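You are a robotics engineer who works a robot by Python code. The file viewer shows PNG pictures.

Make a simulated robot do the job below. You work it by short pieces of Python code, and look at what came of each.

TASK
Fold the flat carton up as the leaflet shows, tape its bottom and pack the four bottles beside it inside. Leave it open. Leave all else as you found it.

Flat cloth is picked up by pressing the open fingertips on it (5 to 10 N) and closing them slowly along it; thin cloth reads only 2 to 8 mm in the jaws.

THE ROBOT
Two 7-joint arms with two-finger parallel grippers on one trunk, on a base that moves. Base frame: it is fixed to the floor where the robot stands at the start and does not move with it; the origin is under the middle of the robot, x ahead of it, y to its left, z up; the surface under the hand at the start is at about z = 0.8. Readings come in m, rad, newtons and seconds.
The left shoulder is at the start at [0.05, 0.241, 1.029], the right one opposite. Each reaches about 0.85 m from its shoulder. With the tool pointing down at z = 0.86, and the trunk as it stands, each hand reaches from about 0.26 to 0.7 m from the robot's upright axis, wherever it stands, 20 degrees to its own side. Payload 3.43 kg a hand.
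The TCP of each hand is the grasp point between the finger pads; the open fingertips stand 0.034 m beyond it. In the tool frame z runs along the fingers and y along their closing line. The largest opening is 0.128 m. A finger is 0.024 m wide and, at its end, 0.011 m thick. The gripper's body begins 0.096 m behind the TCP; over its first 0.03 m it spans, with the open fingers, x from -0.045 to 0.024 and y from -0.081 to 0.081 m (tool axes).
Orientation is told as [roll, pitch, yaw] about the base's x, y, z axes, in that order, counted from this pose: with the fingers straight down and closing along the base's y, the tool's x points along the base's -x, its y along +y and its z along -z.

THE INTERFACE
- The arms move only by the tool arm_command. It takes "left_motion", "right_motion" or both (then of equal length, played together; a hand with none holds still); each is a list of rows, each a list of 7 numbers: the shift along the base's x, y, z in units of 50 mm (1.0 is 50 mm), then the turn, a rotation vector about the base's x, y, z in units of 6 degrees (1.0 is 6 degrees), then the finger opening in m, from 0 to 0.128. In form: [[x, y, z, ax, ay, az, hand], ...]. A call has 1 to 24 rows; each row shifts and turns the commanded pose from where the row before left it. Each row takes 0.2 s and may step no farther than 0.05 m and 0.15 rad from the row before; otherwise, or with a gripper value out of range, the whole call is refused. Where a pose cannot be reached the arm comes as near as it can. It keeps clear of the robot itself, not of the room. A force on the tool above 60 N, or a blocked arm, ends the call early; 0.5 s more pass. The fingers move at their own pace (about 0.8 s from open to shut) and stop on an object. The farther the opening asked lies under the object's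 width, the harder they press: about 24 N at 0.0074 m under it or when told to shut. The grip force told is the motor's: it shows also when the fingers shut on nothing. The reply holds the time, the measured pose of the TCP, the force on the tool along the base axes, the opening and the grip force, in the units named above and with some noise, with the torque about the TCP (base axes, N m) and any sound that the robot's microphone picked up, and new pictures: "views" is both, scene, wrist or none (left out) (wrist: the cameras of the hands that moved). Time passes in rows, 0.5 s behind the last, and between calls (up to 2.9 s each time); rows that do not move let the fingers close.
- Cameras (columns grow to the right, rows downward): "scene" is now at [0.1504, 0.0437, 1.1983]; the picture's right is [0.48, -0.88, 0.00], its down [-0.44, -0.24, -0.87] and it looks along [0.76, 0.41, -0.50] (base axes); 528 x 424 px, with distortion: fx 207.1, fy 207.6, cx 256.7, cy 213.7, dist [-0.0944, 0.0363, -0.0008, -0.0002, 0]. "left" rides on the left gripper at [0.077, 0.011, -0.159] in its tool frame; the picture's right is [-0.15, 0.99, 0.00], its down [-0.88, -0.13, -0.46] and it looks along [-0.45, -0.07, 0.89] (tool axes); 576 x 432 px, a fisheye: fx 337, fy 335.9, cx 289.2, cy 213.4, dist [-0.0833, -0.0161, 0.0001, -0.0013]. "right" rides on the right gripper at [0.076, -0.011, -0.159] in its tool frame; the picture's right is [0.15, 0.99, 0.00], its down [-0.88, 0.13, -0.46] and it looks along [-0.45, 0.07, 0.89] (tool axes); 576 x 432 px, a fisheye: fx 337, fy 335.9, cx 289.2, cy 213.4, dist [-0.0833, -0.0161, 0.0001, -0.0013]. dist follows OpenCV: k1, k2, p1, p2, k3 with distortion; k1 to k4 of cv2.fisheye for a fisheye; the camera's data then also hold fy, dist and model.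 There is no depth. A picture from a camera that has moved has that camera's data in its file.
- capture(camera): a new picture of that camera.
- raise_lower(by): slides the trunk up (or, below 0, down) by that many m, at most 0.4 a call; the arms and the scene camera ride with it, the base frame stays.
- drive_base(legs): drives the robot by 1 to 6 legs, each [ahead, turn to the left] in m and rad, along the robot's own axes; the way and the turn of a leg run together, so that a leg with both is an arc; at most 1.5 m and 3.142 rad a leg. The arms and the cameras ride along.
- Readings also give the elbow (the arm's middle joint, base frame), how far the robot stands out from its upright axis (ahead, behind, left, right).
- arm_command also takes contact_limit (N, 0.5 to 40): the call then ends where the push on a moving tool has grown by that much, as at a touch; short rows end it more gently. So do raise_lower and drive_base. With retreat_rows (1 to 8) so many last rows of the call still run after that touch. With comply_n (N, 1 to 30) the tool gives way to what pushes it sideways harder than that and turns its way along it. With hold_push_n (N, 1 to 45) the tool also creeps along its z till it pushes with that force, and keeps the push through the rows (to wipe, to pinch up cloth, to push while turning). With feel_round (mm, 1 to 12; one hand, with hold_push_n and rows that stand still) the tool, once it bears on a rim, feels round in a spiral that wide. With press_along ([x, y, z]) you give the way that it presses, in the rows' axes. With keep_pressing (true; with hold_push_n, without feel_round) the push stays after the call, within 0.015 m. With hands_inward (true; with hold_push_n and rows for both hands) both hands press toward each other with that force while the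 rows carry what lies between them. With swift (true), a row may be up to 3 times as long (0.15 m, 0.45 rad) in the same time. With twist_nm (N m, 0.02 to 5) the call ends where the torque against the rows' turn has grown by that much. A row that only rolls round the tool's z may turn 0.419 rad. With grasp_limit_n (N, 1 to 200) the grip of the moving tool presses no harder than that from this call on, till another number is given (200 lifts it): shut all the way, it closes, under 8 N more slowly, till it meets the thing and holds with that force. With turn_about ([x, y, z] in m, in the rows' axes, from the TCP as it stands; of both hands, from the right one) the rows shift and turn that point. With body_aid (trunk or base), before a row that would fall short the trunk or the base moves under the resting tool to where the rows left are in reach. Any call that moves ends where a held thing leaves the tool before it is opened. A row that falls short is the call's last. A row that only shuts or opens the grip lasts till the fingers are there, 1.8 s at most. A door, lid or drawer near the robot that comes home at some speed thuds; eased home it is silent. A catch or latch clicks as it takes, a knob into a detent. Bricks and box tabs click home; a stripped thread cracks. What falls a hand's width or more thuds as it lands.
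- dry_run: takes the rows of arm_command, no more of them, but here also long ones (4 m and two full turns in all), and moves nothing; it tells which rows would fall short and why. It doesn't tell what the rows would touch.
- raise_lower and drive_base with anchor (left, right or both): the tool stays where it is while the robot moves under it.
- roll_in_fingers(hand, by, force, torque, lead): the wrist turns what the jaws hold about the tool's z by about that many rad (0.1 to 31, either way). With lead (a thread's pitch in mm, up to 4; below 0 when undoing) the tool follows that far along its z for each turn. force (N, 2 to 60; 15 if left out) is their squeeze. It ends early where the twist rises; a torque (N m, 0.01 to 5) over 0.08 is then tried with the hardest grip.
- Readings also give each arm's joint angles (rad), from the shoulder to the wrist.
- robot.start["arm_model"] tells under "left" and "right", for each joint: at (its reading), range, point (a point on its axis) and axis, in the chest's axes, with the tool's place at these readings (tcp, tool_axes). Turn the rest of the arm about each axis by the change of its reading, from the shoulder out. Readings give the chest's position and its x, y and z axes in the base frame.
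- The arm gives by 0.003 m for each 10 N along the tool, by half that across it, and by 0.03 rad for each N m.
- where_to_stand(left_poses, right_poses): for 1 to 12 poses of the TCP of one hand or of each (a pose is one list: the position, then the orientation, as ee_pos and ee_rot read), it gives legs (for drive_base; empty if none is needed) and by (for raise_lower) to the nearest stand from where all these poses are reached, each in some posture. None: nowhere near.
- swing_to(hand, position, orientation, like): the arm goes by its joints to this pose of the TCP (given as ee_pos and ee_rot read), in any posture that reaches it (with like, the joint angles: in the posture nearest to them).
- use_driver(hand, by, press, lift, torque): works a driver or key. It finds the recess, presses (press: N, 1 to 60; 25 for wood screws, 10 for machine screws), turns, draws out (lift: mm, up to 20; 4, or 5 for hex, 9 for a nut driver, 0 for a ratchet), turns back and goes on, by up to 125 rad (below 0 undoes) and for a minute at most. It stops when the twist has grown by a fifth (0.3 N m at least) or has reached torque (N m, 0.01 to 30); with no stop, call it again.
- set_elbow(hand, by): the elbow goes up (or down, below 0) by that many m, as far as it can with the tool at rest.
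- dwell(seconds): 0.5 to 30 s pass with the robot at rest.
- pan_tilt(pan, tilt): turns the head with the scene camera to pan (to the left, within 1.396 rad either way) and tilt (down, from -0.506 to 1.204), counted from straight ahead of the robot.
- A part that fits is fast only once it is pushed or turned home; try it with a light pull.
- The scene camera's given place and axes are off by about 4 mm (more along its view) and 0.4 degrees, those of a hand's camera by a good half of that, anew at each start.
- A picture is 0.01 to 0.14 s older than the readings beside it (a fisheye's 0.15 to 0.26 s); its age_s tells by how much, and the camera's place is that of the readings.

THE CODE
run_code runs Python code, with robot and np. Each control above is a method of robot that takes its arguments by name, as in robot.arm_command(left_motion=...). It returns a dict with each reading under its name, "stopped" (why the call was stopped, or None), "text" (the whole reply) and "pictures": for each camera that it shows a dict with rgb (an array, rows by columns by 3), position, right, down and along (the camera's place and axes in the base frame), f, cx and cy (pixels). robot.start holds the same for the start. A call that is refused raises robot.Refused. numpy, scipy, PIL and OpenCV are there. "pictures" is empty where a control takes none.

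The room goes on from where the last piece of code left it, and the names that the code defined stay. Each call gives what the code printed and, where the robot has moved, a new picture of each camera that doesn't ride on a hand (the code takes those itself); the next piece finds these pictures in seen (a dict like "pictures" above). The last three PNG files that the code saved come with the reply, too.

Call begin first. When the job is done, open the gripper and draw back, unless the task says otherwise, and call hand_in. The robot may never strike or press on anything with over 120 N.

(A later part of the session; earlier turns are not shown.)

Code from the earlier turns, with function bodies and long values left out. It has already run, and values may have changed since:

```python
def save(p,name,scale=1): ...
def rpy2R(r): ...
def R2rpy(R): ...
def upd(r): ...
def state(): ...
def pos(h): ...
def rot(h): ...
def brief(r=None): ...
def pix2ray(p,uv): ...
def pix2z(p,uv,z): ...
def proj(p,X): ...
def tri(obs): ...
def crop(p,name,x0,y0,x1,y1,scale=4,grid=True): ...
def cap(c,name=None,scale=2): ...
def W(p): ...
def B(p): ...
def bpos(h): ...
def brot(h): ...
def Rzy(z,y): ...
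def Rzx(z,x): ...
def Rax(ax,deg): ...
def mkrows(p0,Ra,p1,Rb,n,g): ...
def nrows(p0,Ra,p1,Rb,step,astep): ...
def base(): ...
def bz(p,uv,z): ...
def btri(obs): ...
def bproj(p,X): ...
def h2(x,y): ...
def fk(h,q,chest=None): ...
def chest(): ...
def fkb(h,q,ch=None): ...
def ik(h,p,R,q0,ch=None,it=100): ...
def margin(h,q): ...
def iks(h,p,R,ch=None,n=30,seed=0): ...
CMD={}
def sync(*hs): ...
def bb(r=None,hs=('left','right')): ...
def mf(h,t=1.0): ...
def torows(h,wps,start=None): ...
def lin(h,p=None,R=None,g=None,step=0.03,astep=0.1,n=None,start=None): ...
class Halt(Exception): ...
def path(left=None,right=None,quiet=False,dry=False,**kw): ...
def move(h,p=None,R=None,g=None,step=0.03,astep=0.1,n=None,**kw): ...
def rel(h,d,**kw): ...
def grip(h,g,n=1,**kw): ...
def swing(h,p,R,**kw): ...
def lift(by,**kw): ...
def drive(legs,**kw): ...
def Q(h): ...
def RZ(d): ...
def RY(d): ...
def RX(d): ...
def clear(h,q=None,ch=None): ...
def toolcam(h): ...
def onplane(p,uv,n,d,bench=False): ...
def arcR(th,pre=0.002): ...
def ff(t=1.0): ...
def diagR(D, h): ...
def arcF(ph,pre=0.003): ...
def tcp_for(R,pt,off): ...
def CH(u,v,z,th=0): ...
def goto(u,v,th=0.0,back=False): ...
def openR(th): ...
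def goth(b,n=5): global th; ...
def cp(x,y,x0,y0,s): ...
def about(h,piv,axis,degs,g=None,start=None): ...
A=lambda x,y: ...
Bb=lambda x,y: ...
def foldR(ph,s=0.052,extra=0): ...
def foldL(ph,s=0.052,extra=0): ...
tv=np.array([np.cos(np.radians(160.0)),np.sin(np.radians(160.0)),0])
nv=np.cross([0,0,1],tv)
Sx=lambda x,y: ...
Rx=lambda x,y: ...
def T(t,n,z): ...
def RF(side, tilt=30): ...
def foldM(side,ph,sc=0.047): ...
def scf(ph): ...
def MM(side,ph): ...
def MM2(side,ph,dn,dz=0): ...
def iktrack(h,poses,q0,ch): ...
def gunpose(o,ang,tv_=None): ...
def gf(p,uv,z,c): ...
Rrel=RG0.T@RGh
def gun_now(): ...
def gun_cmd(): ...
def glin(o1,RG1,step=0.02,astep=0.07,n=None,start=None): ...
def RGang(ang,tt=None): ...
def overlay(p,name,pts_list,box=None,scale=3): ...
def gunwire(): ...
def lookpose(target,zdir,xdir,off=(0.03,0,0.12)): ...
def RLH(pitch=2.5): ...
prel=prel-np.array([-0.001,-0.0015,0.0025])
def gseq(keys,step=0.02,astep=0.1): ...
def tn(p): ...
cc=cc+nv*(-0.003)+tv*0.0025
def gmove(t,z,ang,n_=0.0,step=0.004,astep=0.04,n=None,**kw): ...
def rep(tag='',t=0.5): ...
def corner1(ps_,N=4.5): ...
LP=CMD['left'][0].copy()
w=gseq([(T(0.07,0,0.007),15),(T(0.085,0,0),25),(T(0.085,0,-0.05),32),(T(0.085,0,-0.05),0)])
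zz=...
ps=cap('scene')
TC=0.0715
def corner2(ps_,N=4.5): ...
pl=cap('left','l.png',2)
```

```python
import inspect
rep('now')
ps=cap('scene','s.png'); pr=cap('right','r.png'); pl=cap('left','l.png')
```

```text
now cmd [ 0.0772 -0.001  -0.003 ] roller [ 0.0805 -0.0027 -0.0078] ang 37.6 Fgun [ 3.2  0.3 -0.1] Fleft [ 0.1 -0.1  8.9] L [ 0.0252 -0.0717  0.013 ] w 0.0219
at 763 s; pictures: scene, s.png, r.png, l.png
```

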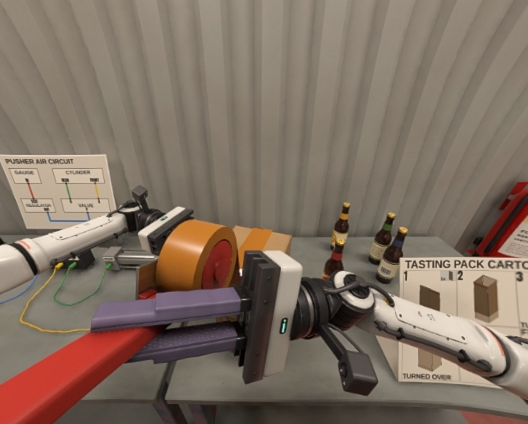

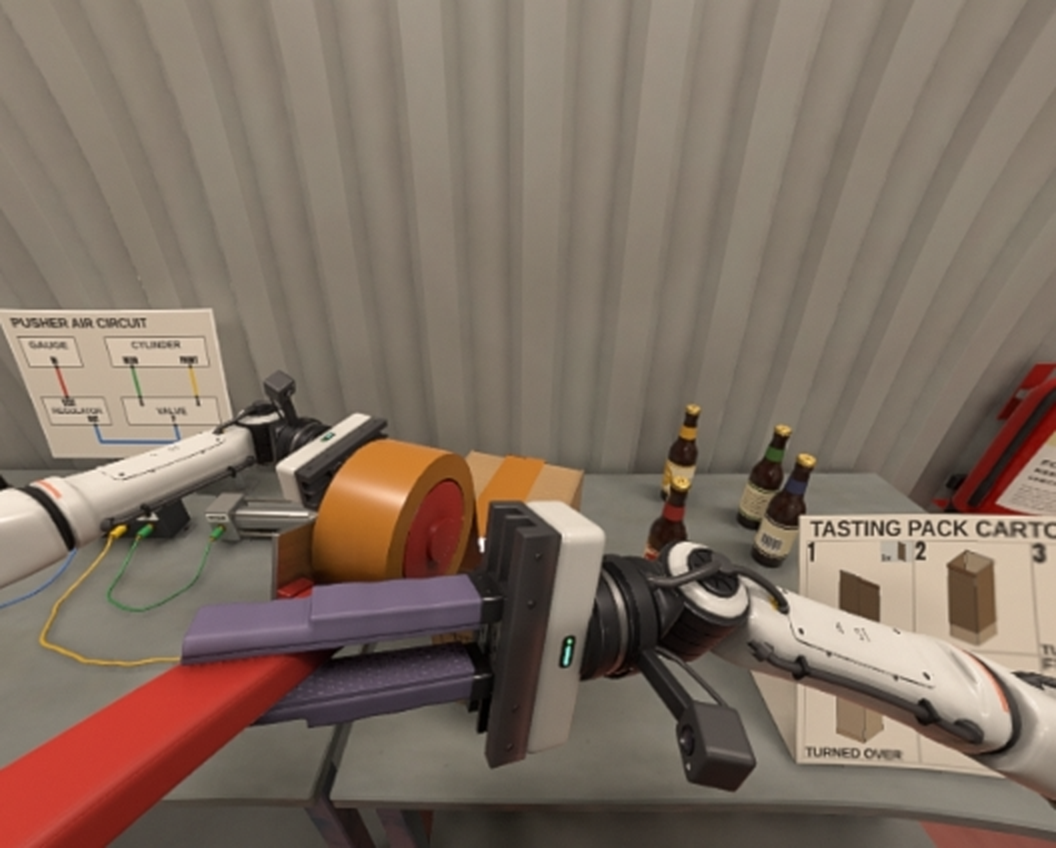

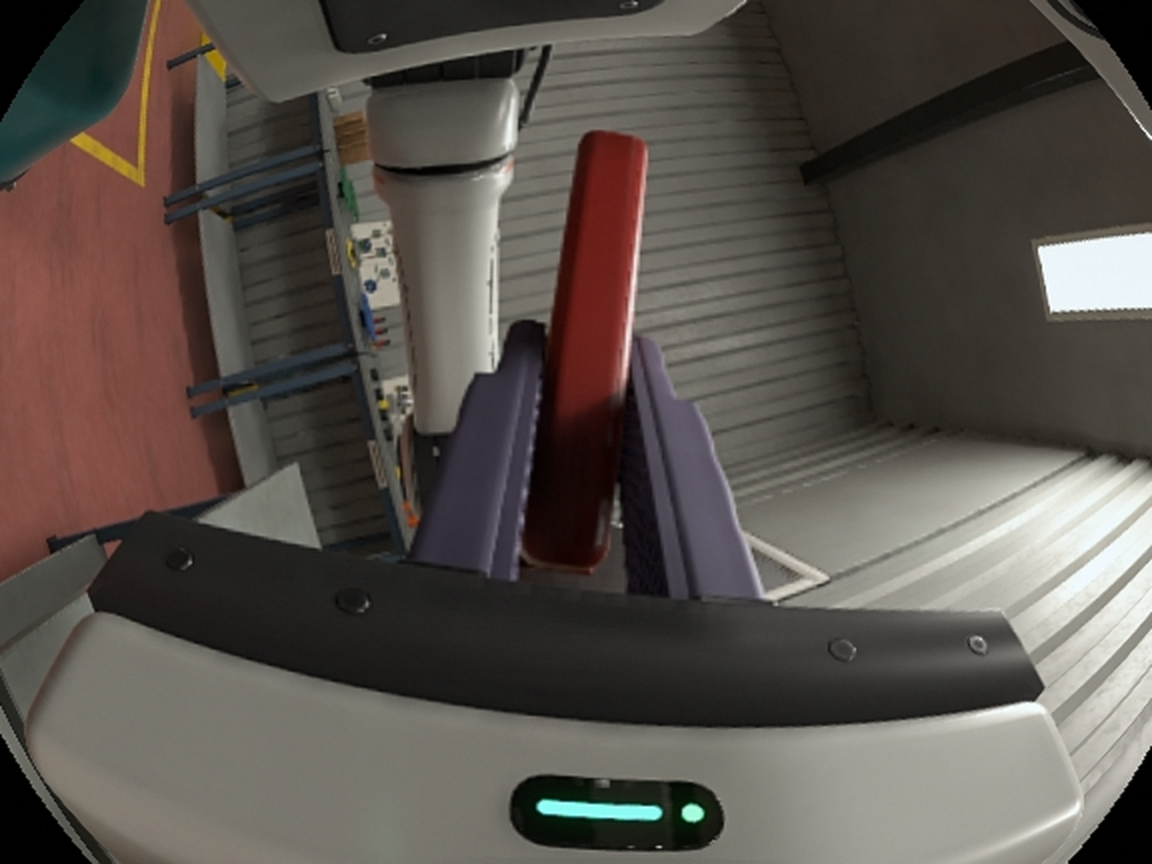

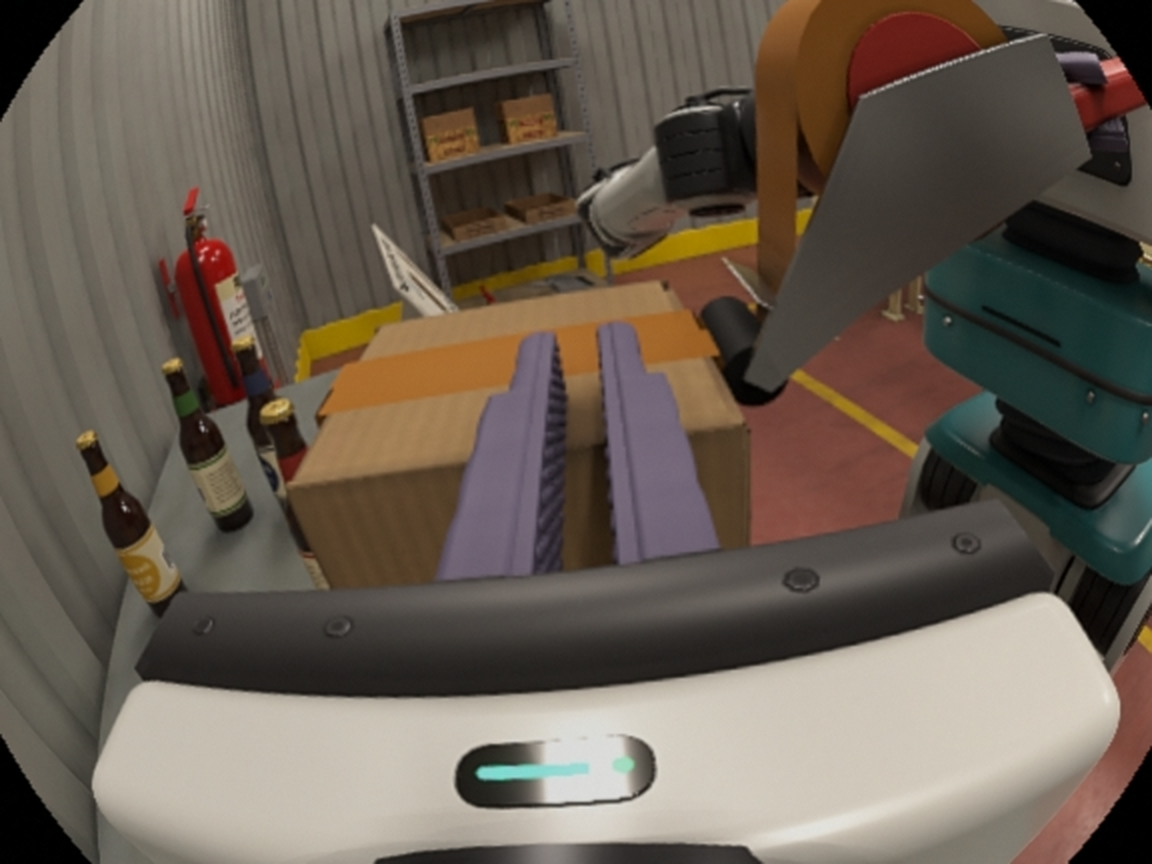

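```python
grip('left',0.012,3,hold_push_n=13,press_along=[0,0,-1],keep_pressing=True)
rep('press13')
gmove(0.0755,-0.004,39,n_=-0.001); rep('a')
gmove(0.0752,-0.012,39,n_=-0.001); rep('b')
pl=cap('left','l.png')
```

```text
L p [0.5108 0.7232 1.1297] z [-0.34 -0.94 -0.05] x [-0.02 -0.04  1.  ] F [ 0.8  0.4 12.1] T [-0.39  0.16  0.03] w 0.0119 gf 0.1
  > left_still pressing with: 13
press13 cmd [ 0.0772 -0.001  -0.003 ] roller [ 0.0806 -0.0027 -0.0075] ang 37.7 Fgun [ 3.1  0.3 -0.2] Fleft [-0.2 -0.3 12.7] L [ 0.0254 -0.0718  0.0127] w 0.0219
a cmd [ 0.0755 -0.001  -0.004 ] roller [ 0.0802 -0.0033 -0.0077] ang 37.6 Fgun [4.8 0.2 0.6] Fleft [-0.2 -0.1 12.7] L [ 0.0256 -0.0718  0.0127] w 0.022
b cmd [ 0.0752 -0.001  -0.012 ] roller [ 0.0804 -0.0027 -0.0146] ang 37.7 Fgun [ 4.  -0.   0.8] Fleft [ 0.1  0.4 12.3] L [ 0.0256 -0.0718  0.0127] w 0.022
at 766 s; pictures: scene, l.png
```

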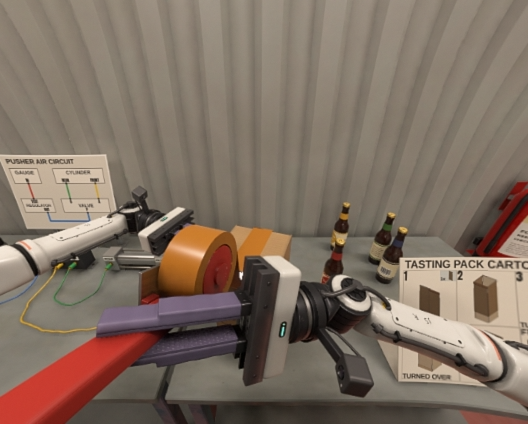

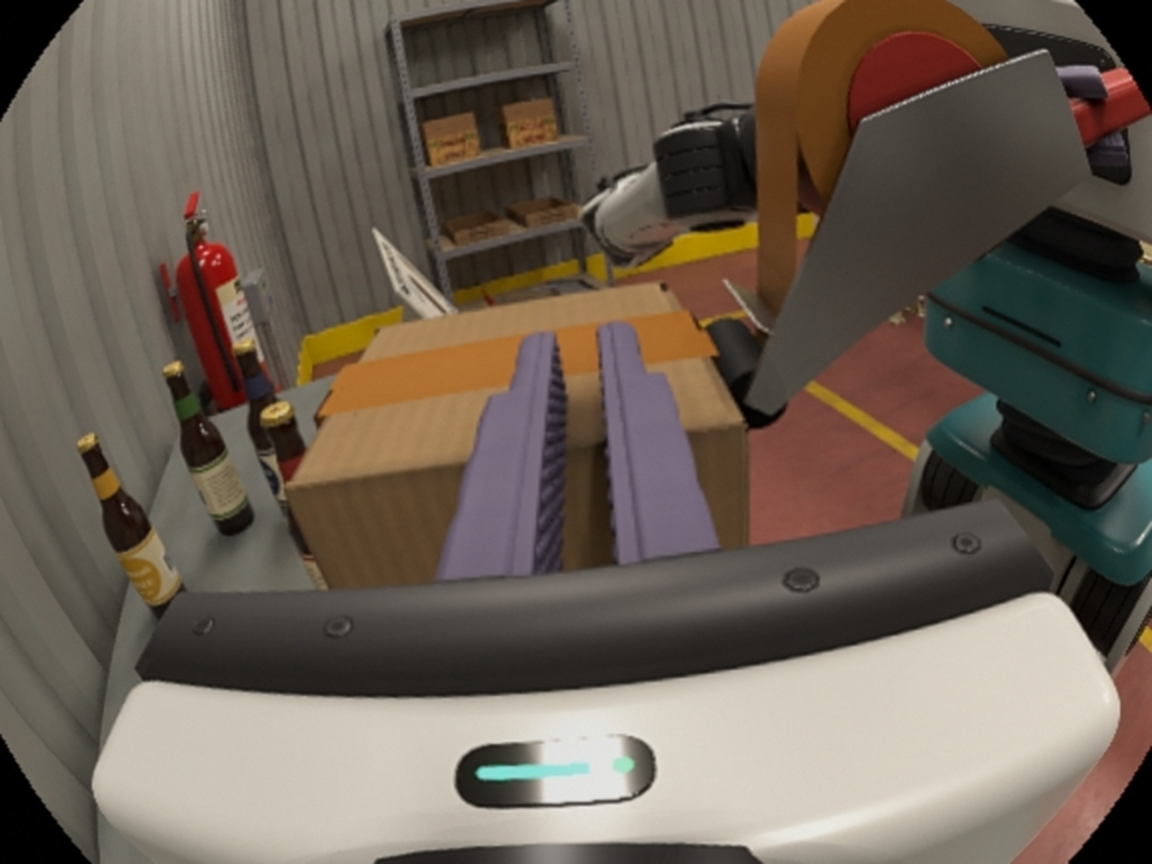

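```python
print(prel, Rrel)
overlay(pl,'o.png',gunwire(),(300,0,576,260),4)
```

```text
[0.1949 0.0761 0.0037] [[ 0.6366  0.5042  0.5835]
 [ 0.3729 -0.8636  0.3394]
 [ 0.675   0.0015 -0.7378]]
at 766 s; pictures: o.png
```

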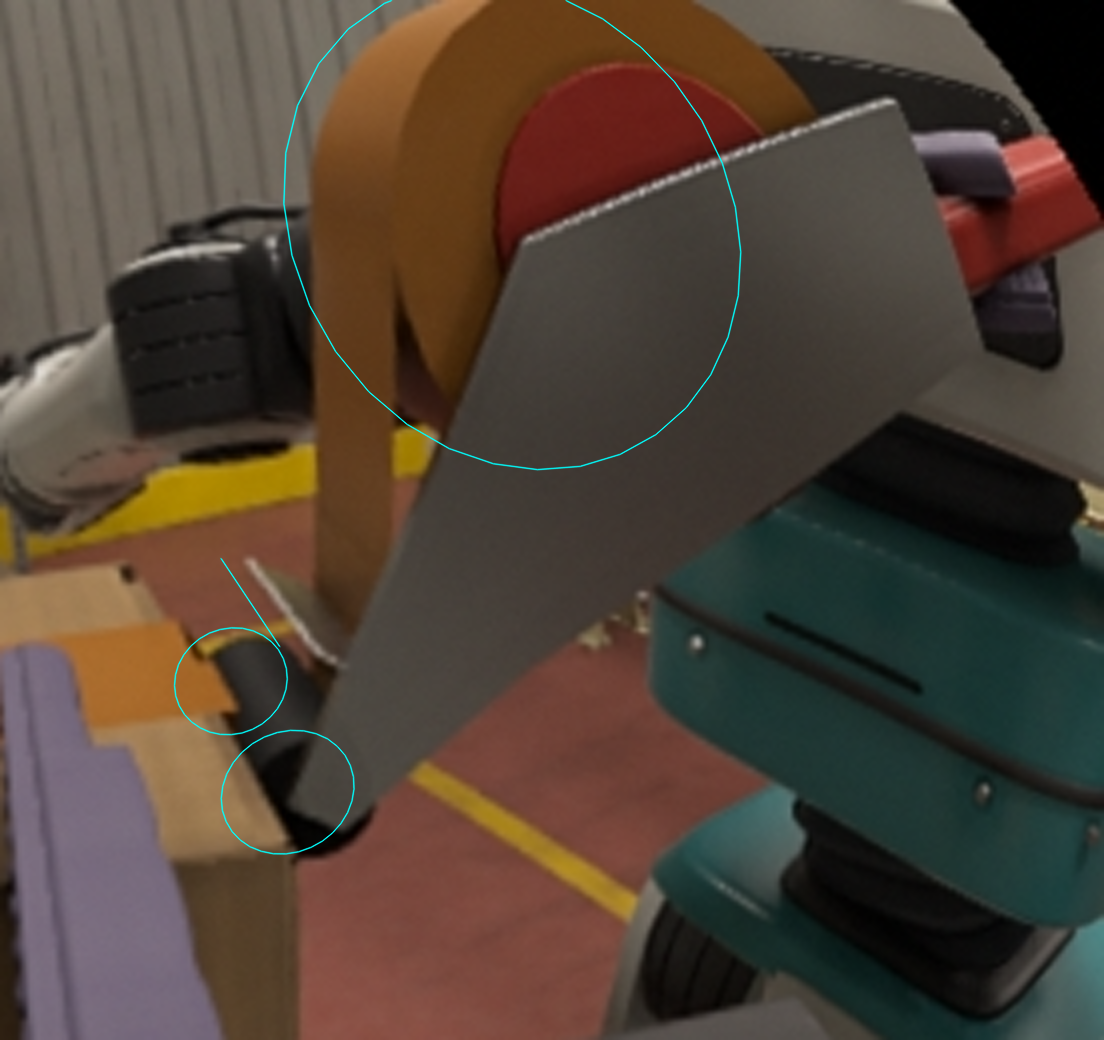

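```python
tcmd=0.0748
for z in (-0.020,-0.028,-0.036,-0.044):
    gmove(tcmd,z,39,n_=-0.001); f=rep(f'z{z}')
    if f[0]<4.0: tcmd-=min(0.001,(4.6-f[0])*0.0008)
    if f[0]>5.4: tcmd+=min(0.001,(f[0]-4.8)*0.0008)
    if tcmd<0.070 or f[0]>7 or abs(f[2])>5: break
pl=cap('left'); overlay(pl,'o.png',gunwire(),(130,0,576,330),2.5)
```

```text
z-0.02 cmd [ 0.0748 -0.001  -0.02  ] roller [ 0.08   -0.0026 -0.0248] ang 37.6 Fgun [ 4.  -0.1  0.3] Fleft [-0.1  0.5 12.7] L [ 0.0261 -0.072   0.0126] w 0.022
z-0.028 cmd [ 0.0748 -0.001  -0.028 ] roller [ 0.0802 -0.0022 -0.032 ] ang 37.6 Fgun [ 3.9 -0.2  0.7] Fleft [-0.2 -0.2 12.8] L [ 0.0261 -0.072   0.0126] w 0.022
z-0.036 cmd [ 0.0742 -0.001  -0.036 ] roller [ 0.0812 -0.0014 -0.0403] ang 37.6 Fgun [4.3 0.4 0.6] Fleft [-0.1  0.1 12.8] L [ 0.0261 -0.072   0.0126] w 0.022
z-0.044 cmd [ 0.0742 -0.001  -0.044 ] roller [ 0.0783 -0.0008 -0.0485] ang 37.5 Fgun [4.6 0.1 0.5] Fleft [-0.4  0.1 12.2] L [ 0.026  -0.072   0.0126] w 0.022
at 772 s; pictures: scene, o.png
```

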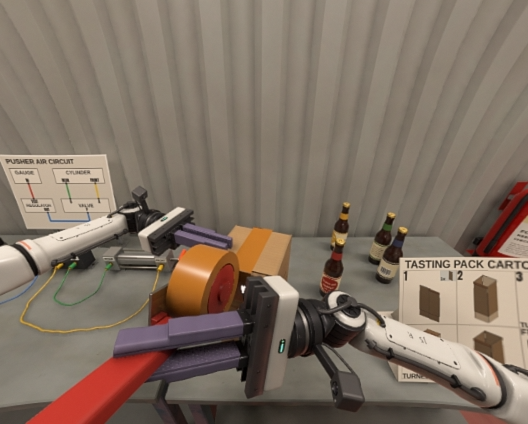

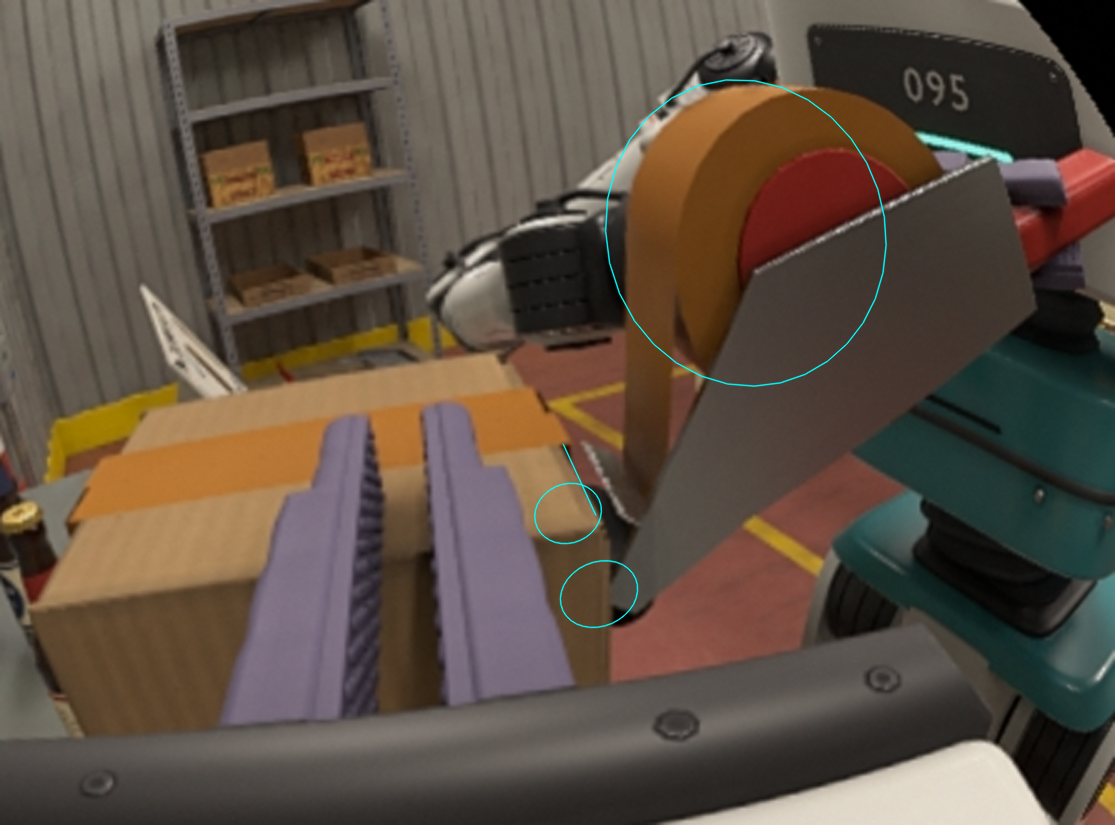

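```python
for z in (-0.052,-0.059):
    gmove(tcmd,z,39,n_=-0.001); f=rep(f'z{z}')
    if f[0]<4.0: tcmd-=min(0.001,(4.6-f[0])*0.0008)
    if f[0]>5.4: tcmd+=min(0.001,(f[0]-4.8)*0.0008)
print(Q('right').round(2))
try:
    print(path(right=gseq([(T(tcmd,-0.001,-0.059),20),(T(tcmd+0.003,-0.001,-0.059),0)]),dry=True))
except Exception as e: print(e)
ps=cap('scene'); crop(ps,'s.png',100,170,360,400,4)
```

```text
z-0.052 cmd [ 0.0742 -0.001  -0.052 ] roller [ 0.0793 -0.0025 -0.057 ] ang 37.4 Fgun [ 4.7 -0.1  0.3] Fleft [ 0.   0.4 12.7] L [ 0.026  -0.072   0.0126] w 0.022
z-0.059 cmd [ 0.0742 -0.001  -0.059 ] roller [ 0.0785 -0.0017 -0.0634] ang 37.4 Fgun [5.  0.1 0.7] Fleft [ 0.1  0.7 12.3] L [ 0.026  -0.072   0.0126] w 0.022
[ 0.74  0.55 -1.08  2.11 -0.61  0.61 -2.67]
every row is in reach
{'stopped': None, 'text': 'every row is in reach', 'every row is in reach': '', 'pictures': {}}
at 774 s; pictures: scene, s.png
```

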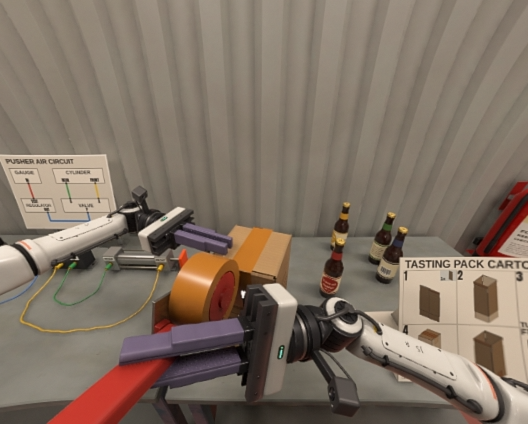

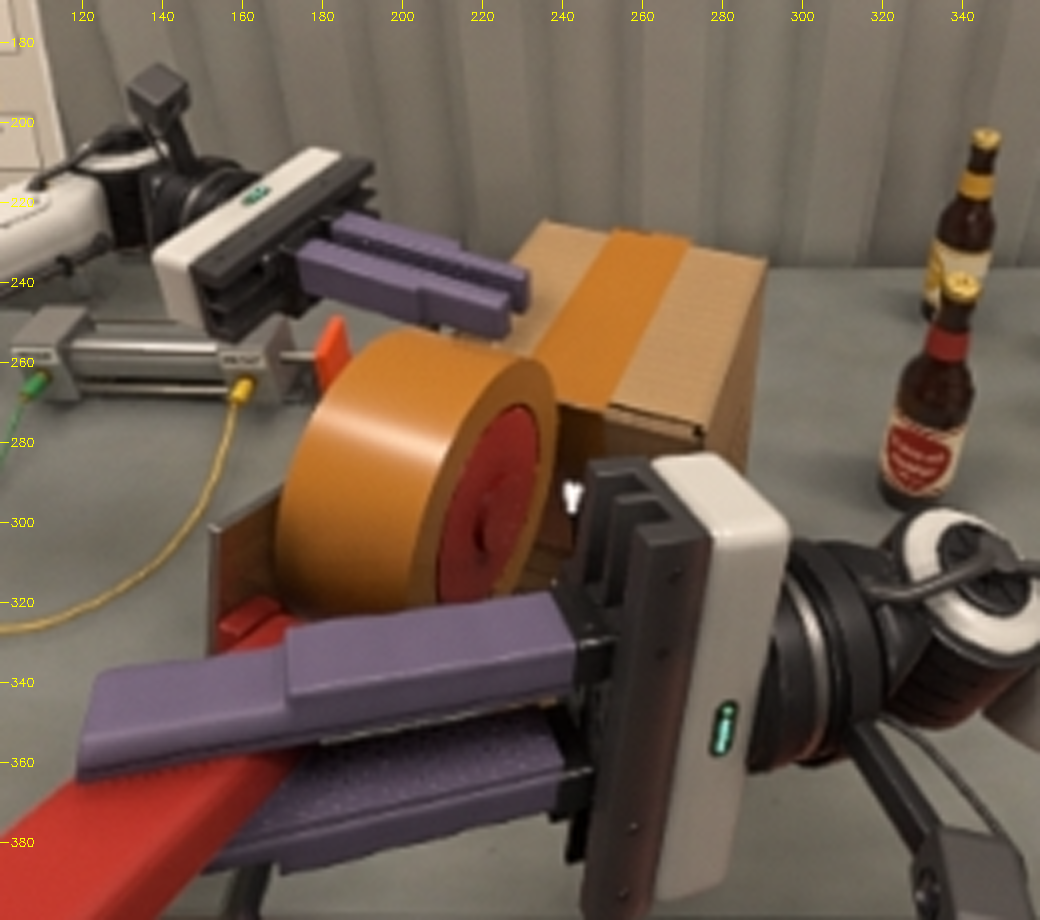

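```python
for ang in (33,27,21,16):
    gmove(tcmd+0.0005,-0.059,ang,n_=-0.001); f=rep(f'a{ang}')
    if f[0]>7 or abs(f[2])>5: break
pl=cap('left'); overlay(pl,'o.png',gunwire(),(130,0,576,330),2.5)
```

```text
a33 cmd [ 0.0747 -0.001  -0.059 ] roller [ 0.0786 -0.0007 -0.0641] ang 31.6 Fgun [3.3 0.5 0.2] Fleft [ 0.   0.5 12.8] L [ 0.0259 -0.072   0.0126] w 0.022
a27 cmd [ 0.0747 -0.001  -0.059 ] roller [ 0.0793 -0.0014 -0.063 ] ang 25.5 Fgun [ 3.1 -0.3  0.4] Fleft [ 0.3  0.1 12.2] L [ 0.026  -0.072   0.0126] w 0.022
a21 cmd [ 0.0747 -0.001  -0.059 ] roller [ 0.0793 -0.0009 -0.0624] ang 19.9 Fgun [1.6 0.5 0. ] Fleft [ 0.2  0.2 12.8] L [ 0.026  -0.072   0.0126] w 0.022
a16 cmd [ 0.0747 -0.001  -0.059 ] roller [ 0.0797 -0.0016 -0.0602] ang 14.9 Fgun [2.3 0.2 0.3] Fleft [-0.2  0.1 12.3] L [ 0.0258 -0.072   0.0126] w 0.022
at 780 s; pictures: scene, o.png
```

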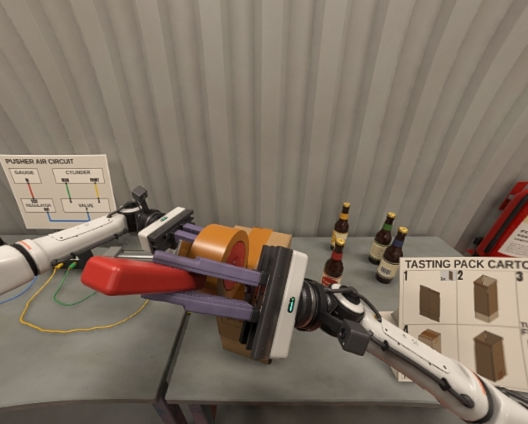

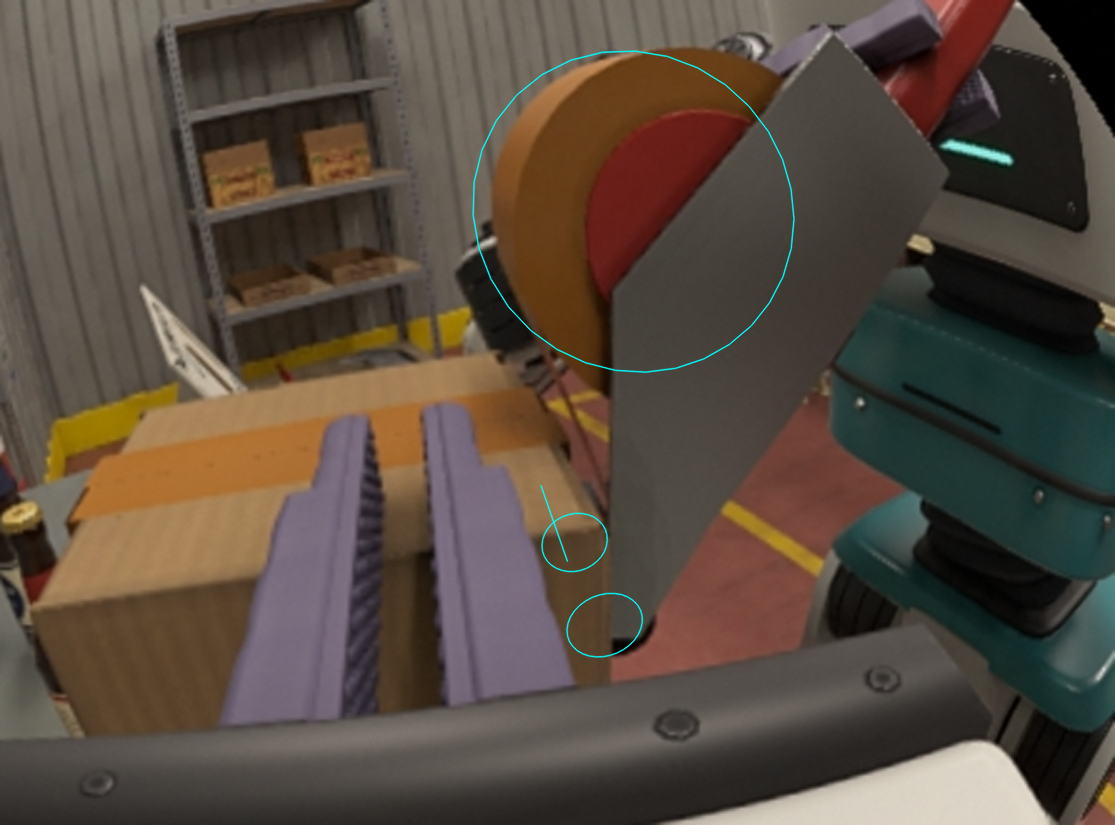

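```python
for ang in (12,8,4):
    gmove(tcmd+0.0005,-0.059,ang,n_=-0.001,quiet=False); f=rep(f'a{ang}')
    if f[0]>6.5 or abs(f[2])>5: break
pl=cap('left'); overlay(pl,'o.png',gunwire(),(130,0,576,330),2.5)
```

```text
R p [0.3287 0.7098 1.2334] z [-0.17  0.84  0.51] x [-0.69 -0.47  0.55] F [-2.4  1.3 -3.1] T [0.15 0.59 0.05] w 0.022 gf 24.5
  > left_still pressing with: 13
  > heard: snap
a12 cmd [ 0.0747 -0.001  -0.059 ] roller [ 0.0803 -0.0012 -0.0606] ang 10.9 Fgun [2.3 0.1 1. ] Fleft [-0.1  0.4 13. ] L [ 0.0258 -0.072   0.0126] w 0.022
R p [0.3411 0.7052 1.2423] z [-0.13  0.83  0.54] x [-0.64 -0.49  0.59] F [-5.9  1.3 -2.2] T [0.25 0.85 0.17] w 0.022 gf 24.6
  > left_still pressing with: 13
a8 cmd [ 0.0747 -0.001  -0.059 ] roller [ 0.0812 -0.0019 -0.0599] ang 6.5 Fgun [5.2 0.  2.2] Fleft [ 0.2  0.5 12.4] L [ 0.0263 -0.0721  0.0126] w 0.022
R p [0.3541 0.6997 1.2494] z [-0.09  0.82  0.57] x [-0.61 -0.5   0.62] F [-6.6  0.3 -2. ] T [0.12 0.88 0.07] w 0.022 gf 24.1
  > left_still pressing with: 13
a4 cmd [ 0.0747 -0.001  -0.059 ] roller [ 0.0788  0.0002 -0.0585] ang 2.8 Fgun [5.9 1.2 2. ] Fleft [-1.  -0.2 12.7] L [ 0.0258 -0.0721  0.0125] w 0.022
at 784 s; pictures: scene, o.png
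```

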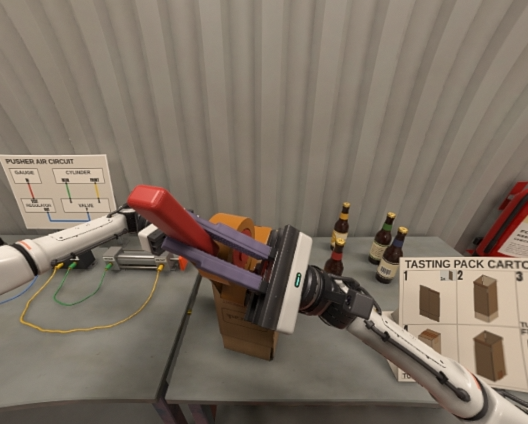

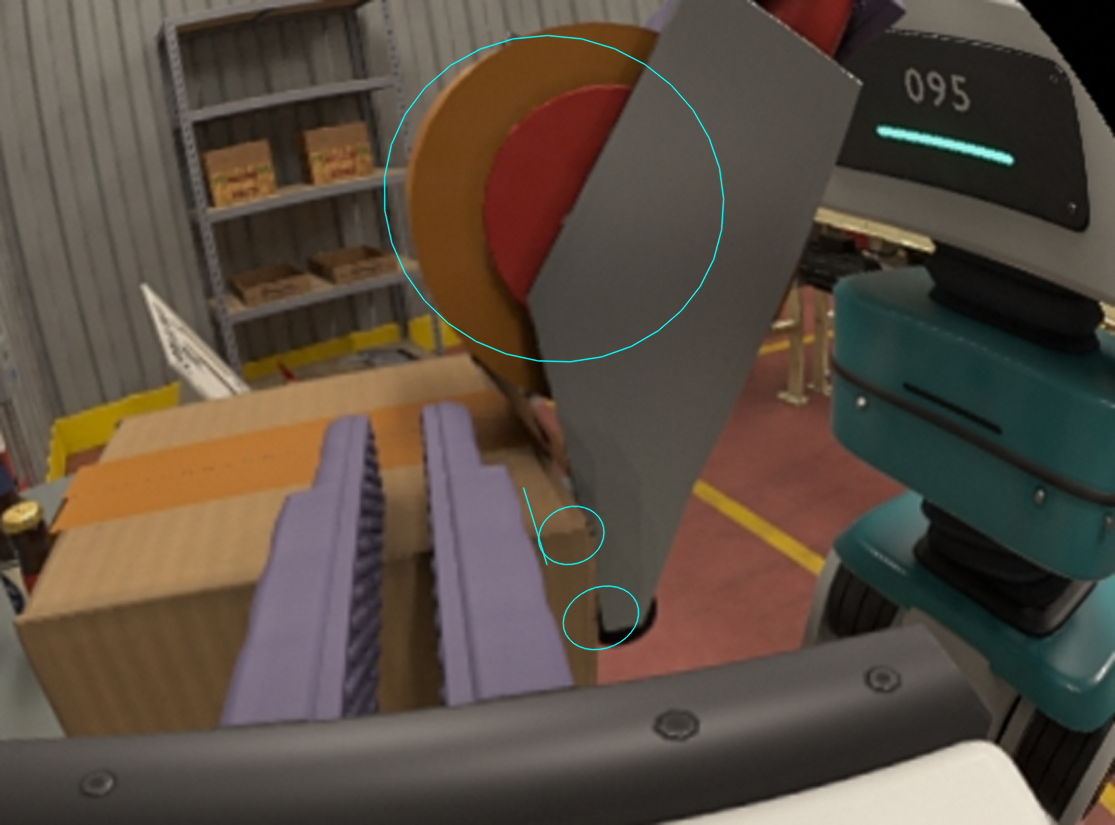

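```python
gmove(0.085,-0.057,6,n_=-0.001,quiet=False); rep('off1')
gmove(0.11,-0.05,12,n_=-0.001,quiet=False); rep('off2')
pl=cap('left'); overlay(pl,'o.png',gunwire(),(130,0,576,330),2.5)
```

```text
R p [0.3373 0.7058 1.2455] z [-0.11  0.83  0.55] x [-0.64 -0.49  0.6 ] F [-0.8  0.  -3.7] T [ 0.07  0.27 -0.02] w 0.022 gf 24.5
  > left_still pressing with: 13
off1 cmd [ 0.085 -0.001 -0.057] roller [ 0.0888  0.0004 -0.0586] ang 5.3 Fgun [0.1 0.1 0.2] Fleft [ 0.4  0.1 12.9] L [ 0.0255 -0.0722  0.0124] w 0.022
R p [0.2956 0.7207 1.2416] z [-0.17  0.85  0.51] x [-0.69 -0.47  0.55] F [-0.2  0.  -3.7] T [0.03 0.32 0.04] w 0.022 gf 23.9
  > left_still pressing with: 13
off2 cmd [ 0.11  -0.001 -0.05 ] roller [ 0.1139 -0.0011 -0.0507] ang 11.4 Fgun [-0.1  0.   0.6] Fleft [-0.  -0.1 13. ] L [ 0.0256 -0.0721  0.0124] w 0.022
at 788 s; pictures: scene, o.png
```

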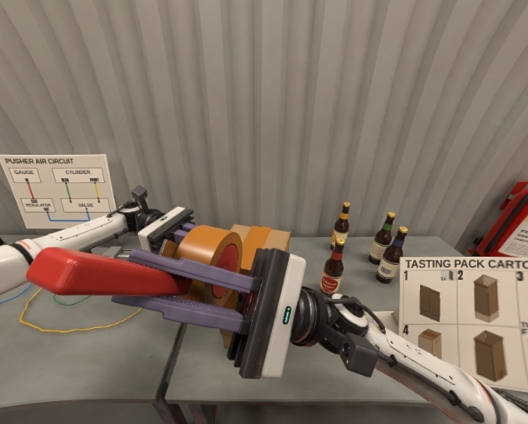

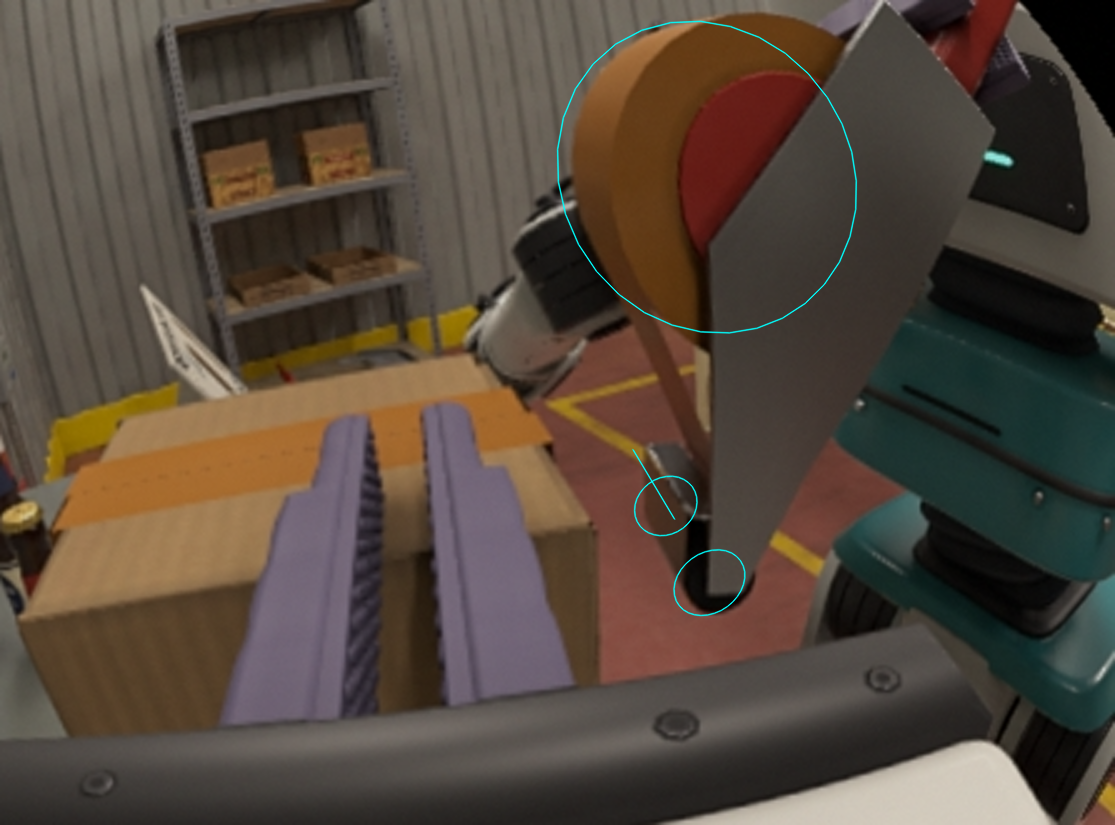

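```python
gmove(0.10,0.04,15,n_=0.06,step=0.015); rep('aside')
gmove(0.07,0.07,15,n_=0.16,step=0.015); rep('aside')
print(Q('right').round(2), clear('right',Q('right'),CH(*base()[:2],chest()[0][2],np.degrees(base()[2]))) if False else '')
sync('left'); rel('left',(0,0,0.004),n=4); rep('l1')
rel('left',(0,0,0.02),n=4); rep('l2')
ps=cap('scene'); crop(ps,'s.png',170,200,330,380,6)
pl=cap('left','l.png')
```

```text
aside cmd [0.1  0.06 0.04] roller [0.1031 0.0612 0.0378] ang 14.2 Fgun [ 0.5 -0.2  0.4] Fleft [-0.5 -0.1 12.7] L [ 0.0255 -0.0722  0.0124] w 0.022
aside cmd [0.07 0.16 0.07] roller [0.0732 0.1606 0.0689] ang 14.2 Fgun [0.2 0.1 0. ] Fleft [ 0.1  0.2 13. ] L [ 0.0256 -0.0721  0.0124] w 0.022
[ 0.63  0.97 -0.38  2.4  -0.03  0.58 -2.22] 
L p [0.5106 0.7241 1.13  ] z [-0.34 -0.94 -0.05] x [-0.02 -0.05  1.  ] F [-0.7  0.2  7.3] T [-0.24  0.07  0.03] w 0.0121 gf 0.0
l1 cmd [0.07 0.16 0.07] roller [0.0731 0.1608 0.0687] ang 14.1 Fgun [ 0.5 -0.   0. ] Fleft [-0.4  0.1  8.1] L [ 0.0259 -0.0726  0.013 ] w 0.022
L p [0.5112 0.7252 1.1466] z [-0.34 -0.94 -0.07] x [-0.02 -0.06  1.  ] F [ 0.7 -0.2  0.9] T [-0.    0.01  0.02] w 0.0121 gf 0.0
l2 cmd [0.07 0.16 0.07] roller [0.0717 0.1601 0.0677] ang 14.1 Fgun [-0.1  0.2  0.2] Fleft [-0.4 -0.3 -0.1] L [ 0.0259 -0.0736  0.0296] w 0.022
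at 797 s; pictures: scene, s.png, l.png
```

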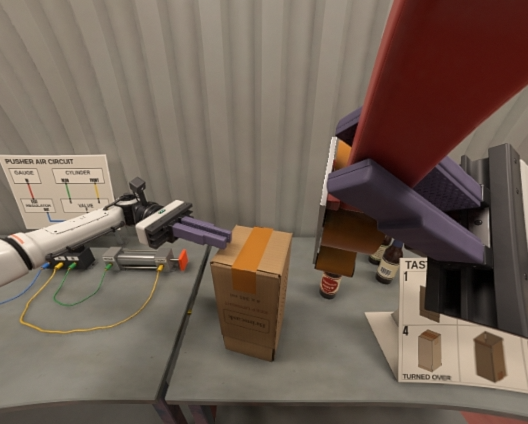

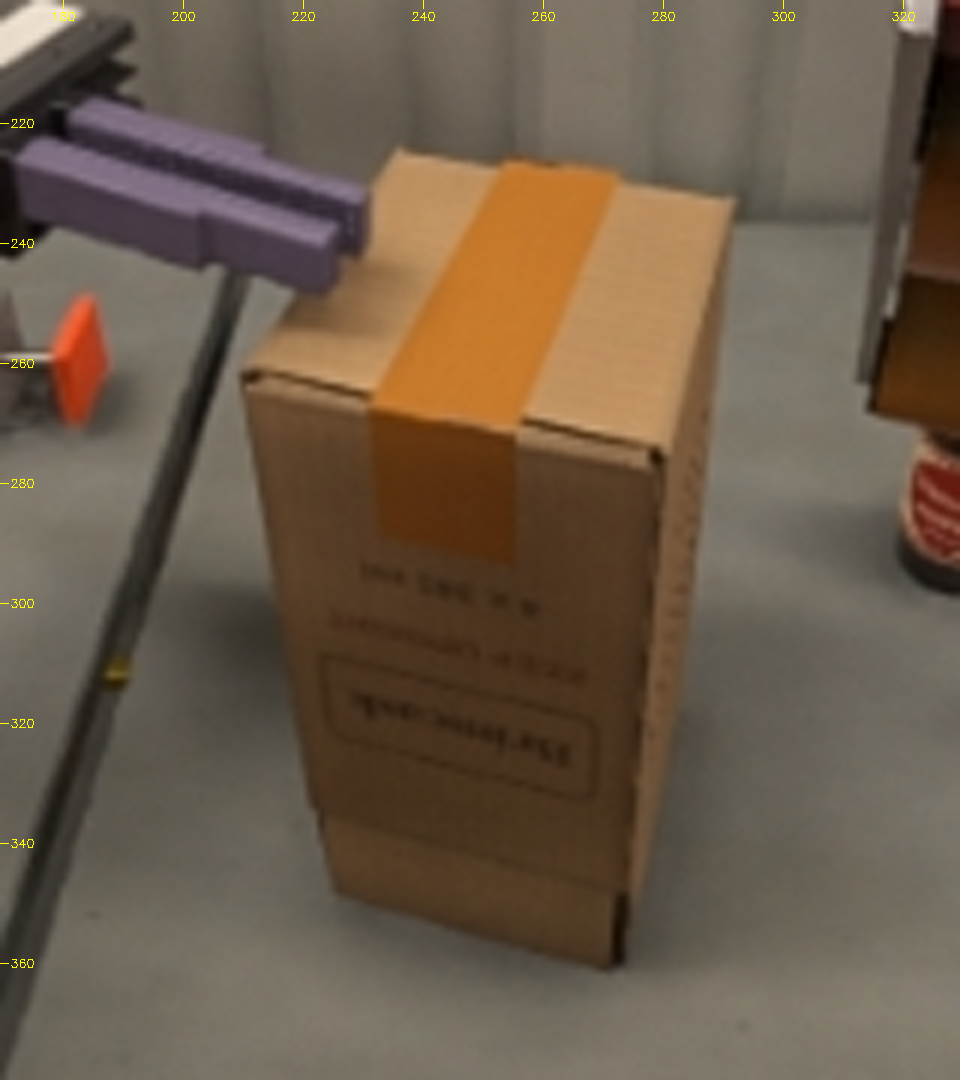

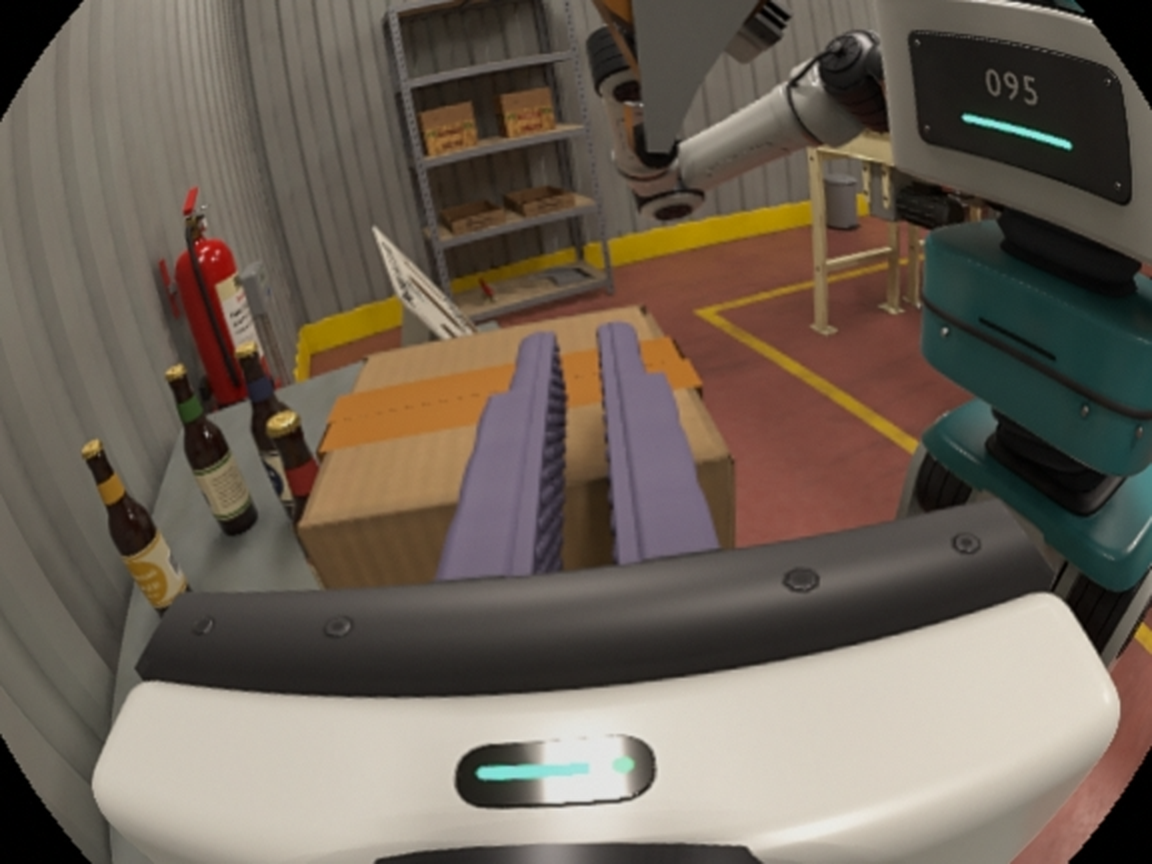

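```python
p0,R0=CMD['left']
for tt,rz in((-0.2,-15),(-0.18,-10),(-0.17,0)):
    try:
        r=move('left',T(tt,-0.10,0.03),RZ(rz)@R0,0.012,dry=True)
    except Exception as e: print(e)
```

```text
left hand would fall short: row 2, 3, 4, 5, 6, 7, 8 (row 2: the arm is stretched; short by 0.003 m and 0.0 rad; no clear posture reaches the last pose from here; it does with the base 0.3 m ahead and 0.0 to the left; with body_aid the robot looks for a place from which the rows are in reach)
left hand would fall short: row 2, 3, 4, 5, 6, 7 (row 2: the arm is stretched; short by 0.004 m and 0.0 rad; no clear posture reaches the last pose from here; it does with the base 0.3 m ahead and 0.0 to the left; with body_aid the robot looks for a place from which the rows are in reach)
left hand would fall short: row 3, 4, 5, 6, 7 (row 3: joint 4, 6 at its end (1 is at the shoulder); short by 0.017 m and 0.0 rad; no clear posture reaches the last pose from here; it does with the base 0.2 m ahead and 0.0 to the left; with body_aid the robot looks for a place from which the rows are in reach)
at 797 s; pictures: scene
```

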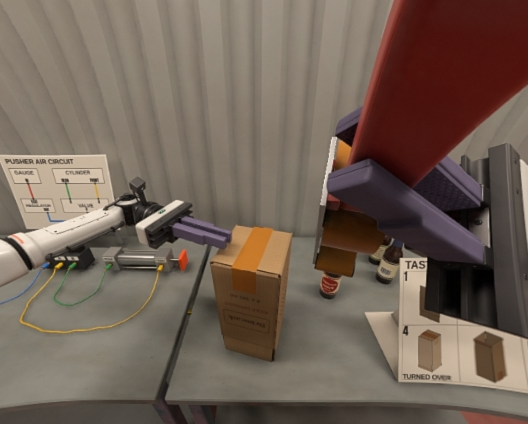

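```python
print(chest(), base())
```

```text
(array([0.0075, 0.6293, 1.2174]), array([[ 0.9999, -0.0141,  0.0002],
       [ 0.0141,  0.9999, -0.    ],
       [-0.0002,  0.0001,  1.    ]])) [0.0061 0.6283 0.0163]
at 797 s; pictures: none, as the robot has not moved
```

```python
camp=np.array([0.077,0.011,-0.159]); camR=np.array([[-0.15,0.99,0],[-0.88,-0.13,-0.46],[-0.45,-0.07,0.89]])
def pix(p,R,X):
    d=camR@(R.T@(X-p)-camp); r=np.hypot(d[0],d[1]); th=np.arctan2(r,d[2]); td=th*(1-0.0833*th**2-0.0161*th**4)
    return np.array([289+337*td*d[0]/r,213+336*td*d[1]/r]),th
def vis(p,R,X):
    uv,th=pix(p,R,X)
    if th>0.95 or uv[1]<10 or uv[1]>250 or uv[0]<20 or uv[0]>556: return False
    if 200<uv[0]<380 and uv[1]>150: return False
    return True
rs=np.random.RandomState(1); res=[]
q0=Q('left'); R0=brot('left')
tg=[T(-0.078,a,b) for a in(-0.025,0.025) for b in(0,-0.06)]
for i in range(60000):
    q=q0+rs.normal(0,0.55,7)
    if margin('left',q).min()<0.12: continue
    p,R,P=fkb('left',q); c=p+R@camp
    d=c-T(-0.078,0,-0.03); s=-(d@tv)/np.linalg.norm(d)
    if s<0.3: continue
    if not all(vis(p,R,x) for x in tg): continue
    # keep off the carton
    pts=[p+R[:,2]*k for k in(0.034,0,-0.05,-0.1,-0.17,-0.24)]+[c]+[P[3]+(P[5]-P[3])*k for k in(0.5,0.75)]
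    dd=min(np.linalg.norm(np.maximum(np.abs(tn(x)-[0,0,-0.16])-[0.078,0.07,0.16],0))-r_ for x,r_ in zip(pts,(0.02,0.02,0.02,0.085,0.05,0.05,0.03,0.05,0.05)))
    if dd<0.03 or p[2]<0.95: continue
    res.append((s,np.linalg.norm(q-q0),q,p,R,c))
res.sort(key=lambda a:-a[0]+0.08*a[1])
for a in res[:6]: print(round(a[0],2),round(a[1],2),a[2].round(2),tn(a[3]),a[4][:,2].round(2),a[4][:,0].round(2),tn(a[5]))
print(len(res),q0.round(2))
```

```text
0 [ 1.46  0.64 -1.54  1.05 -0.12  1.52 -1.65]
at 797 s; pictures: none, as the robot has not moved
```

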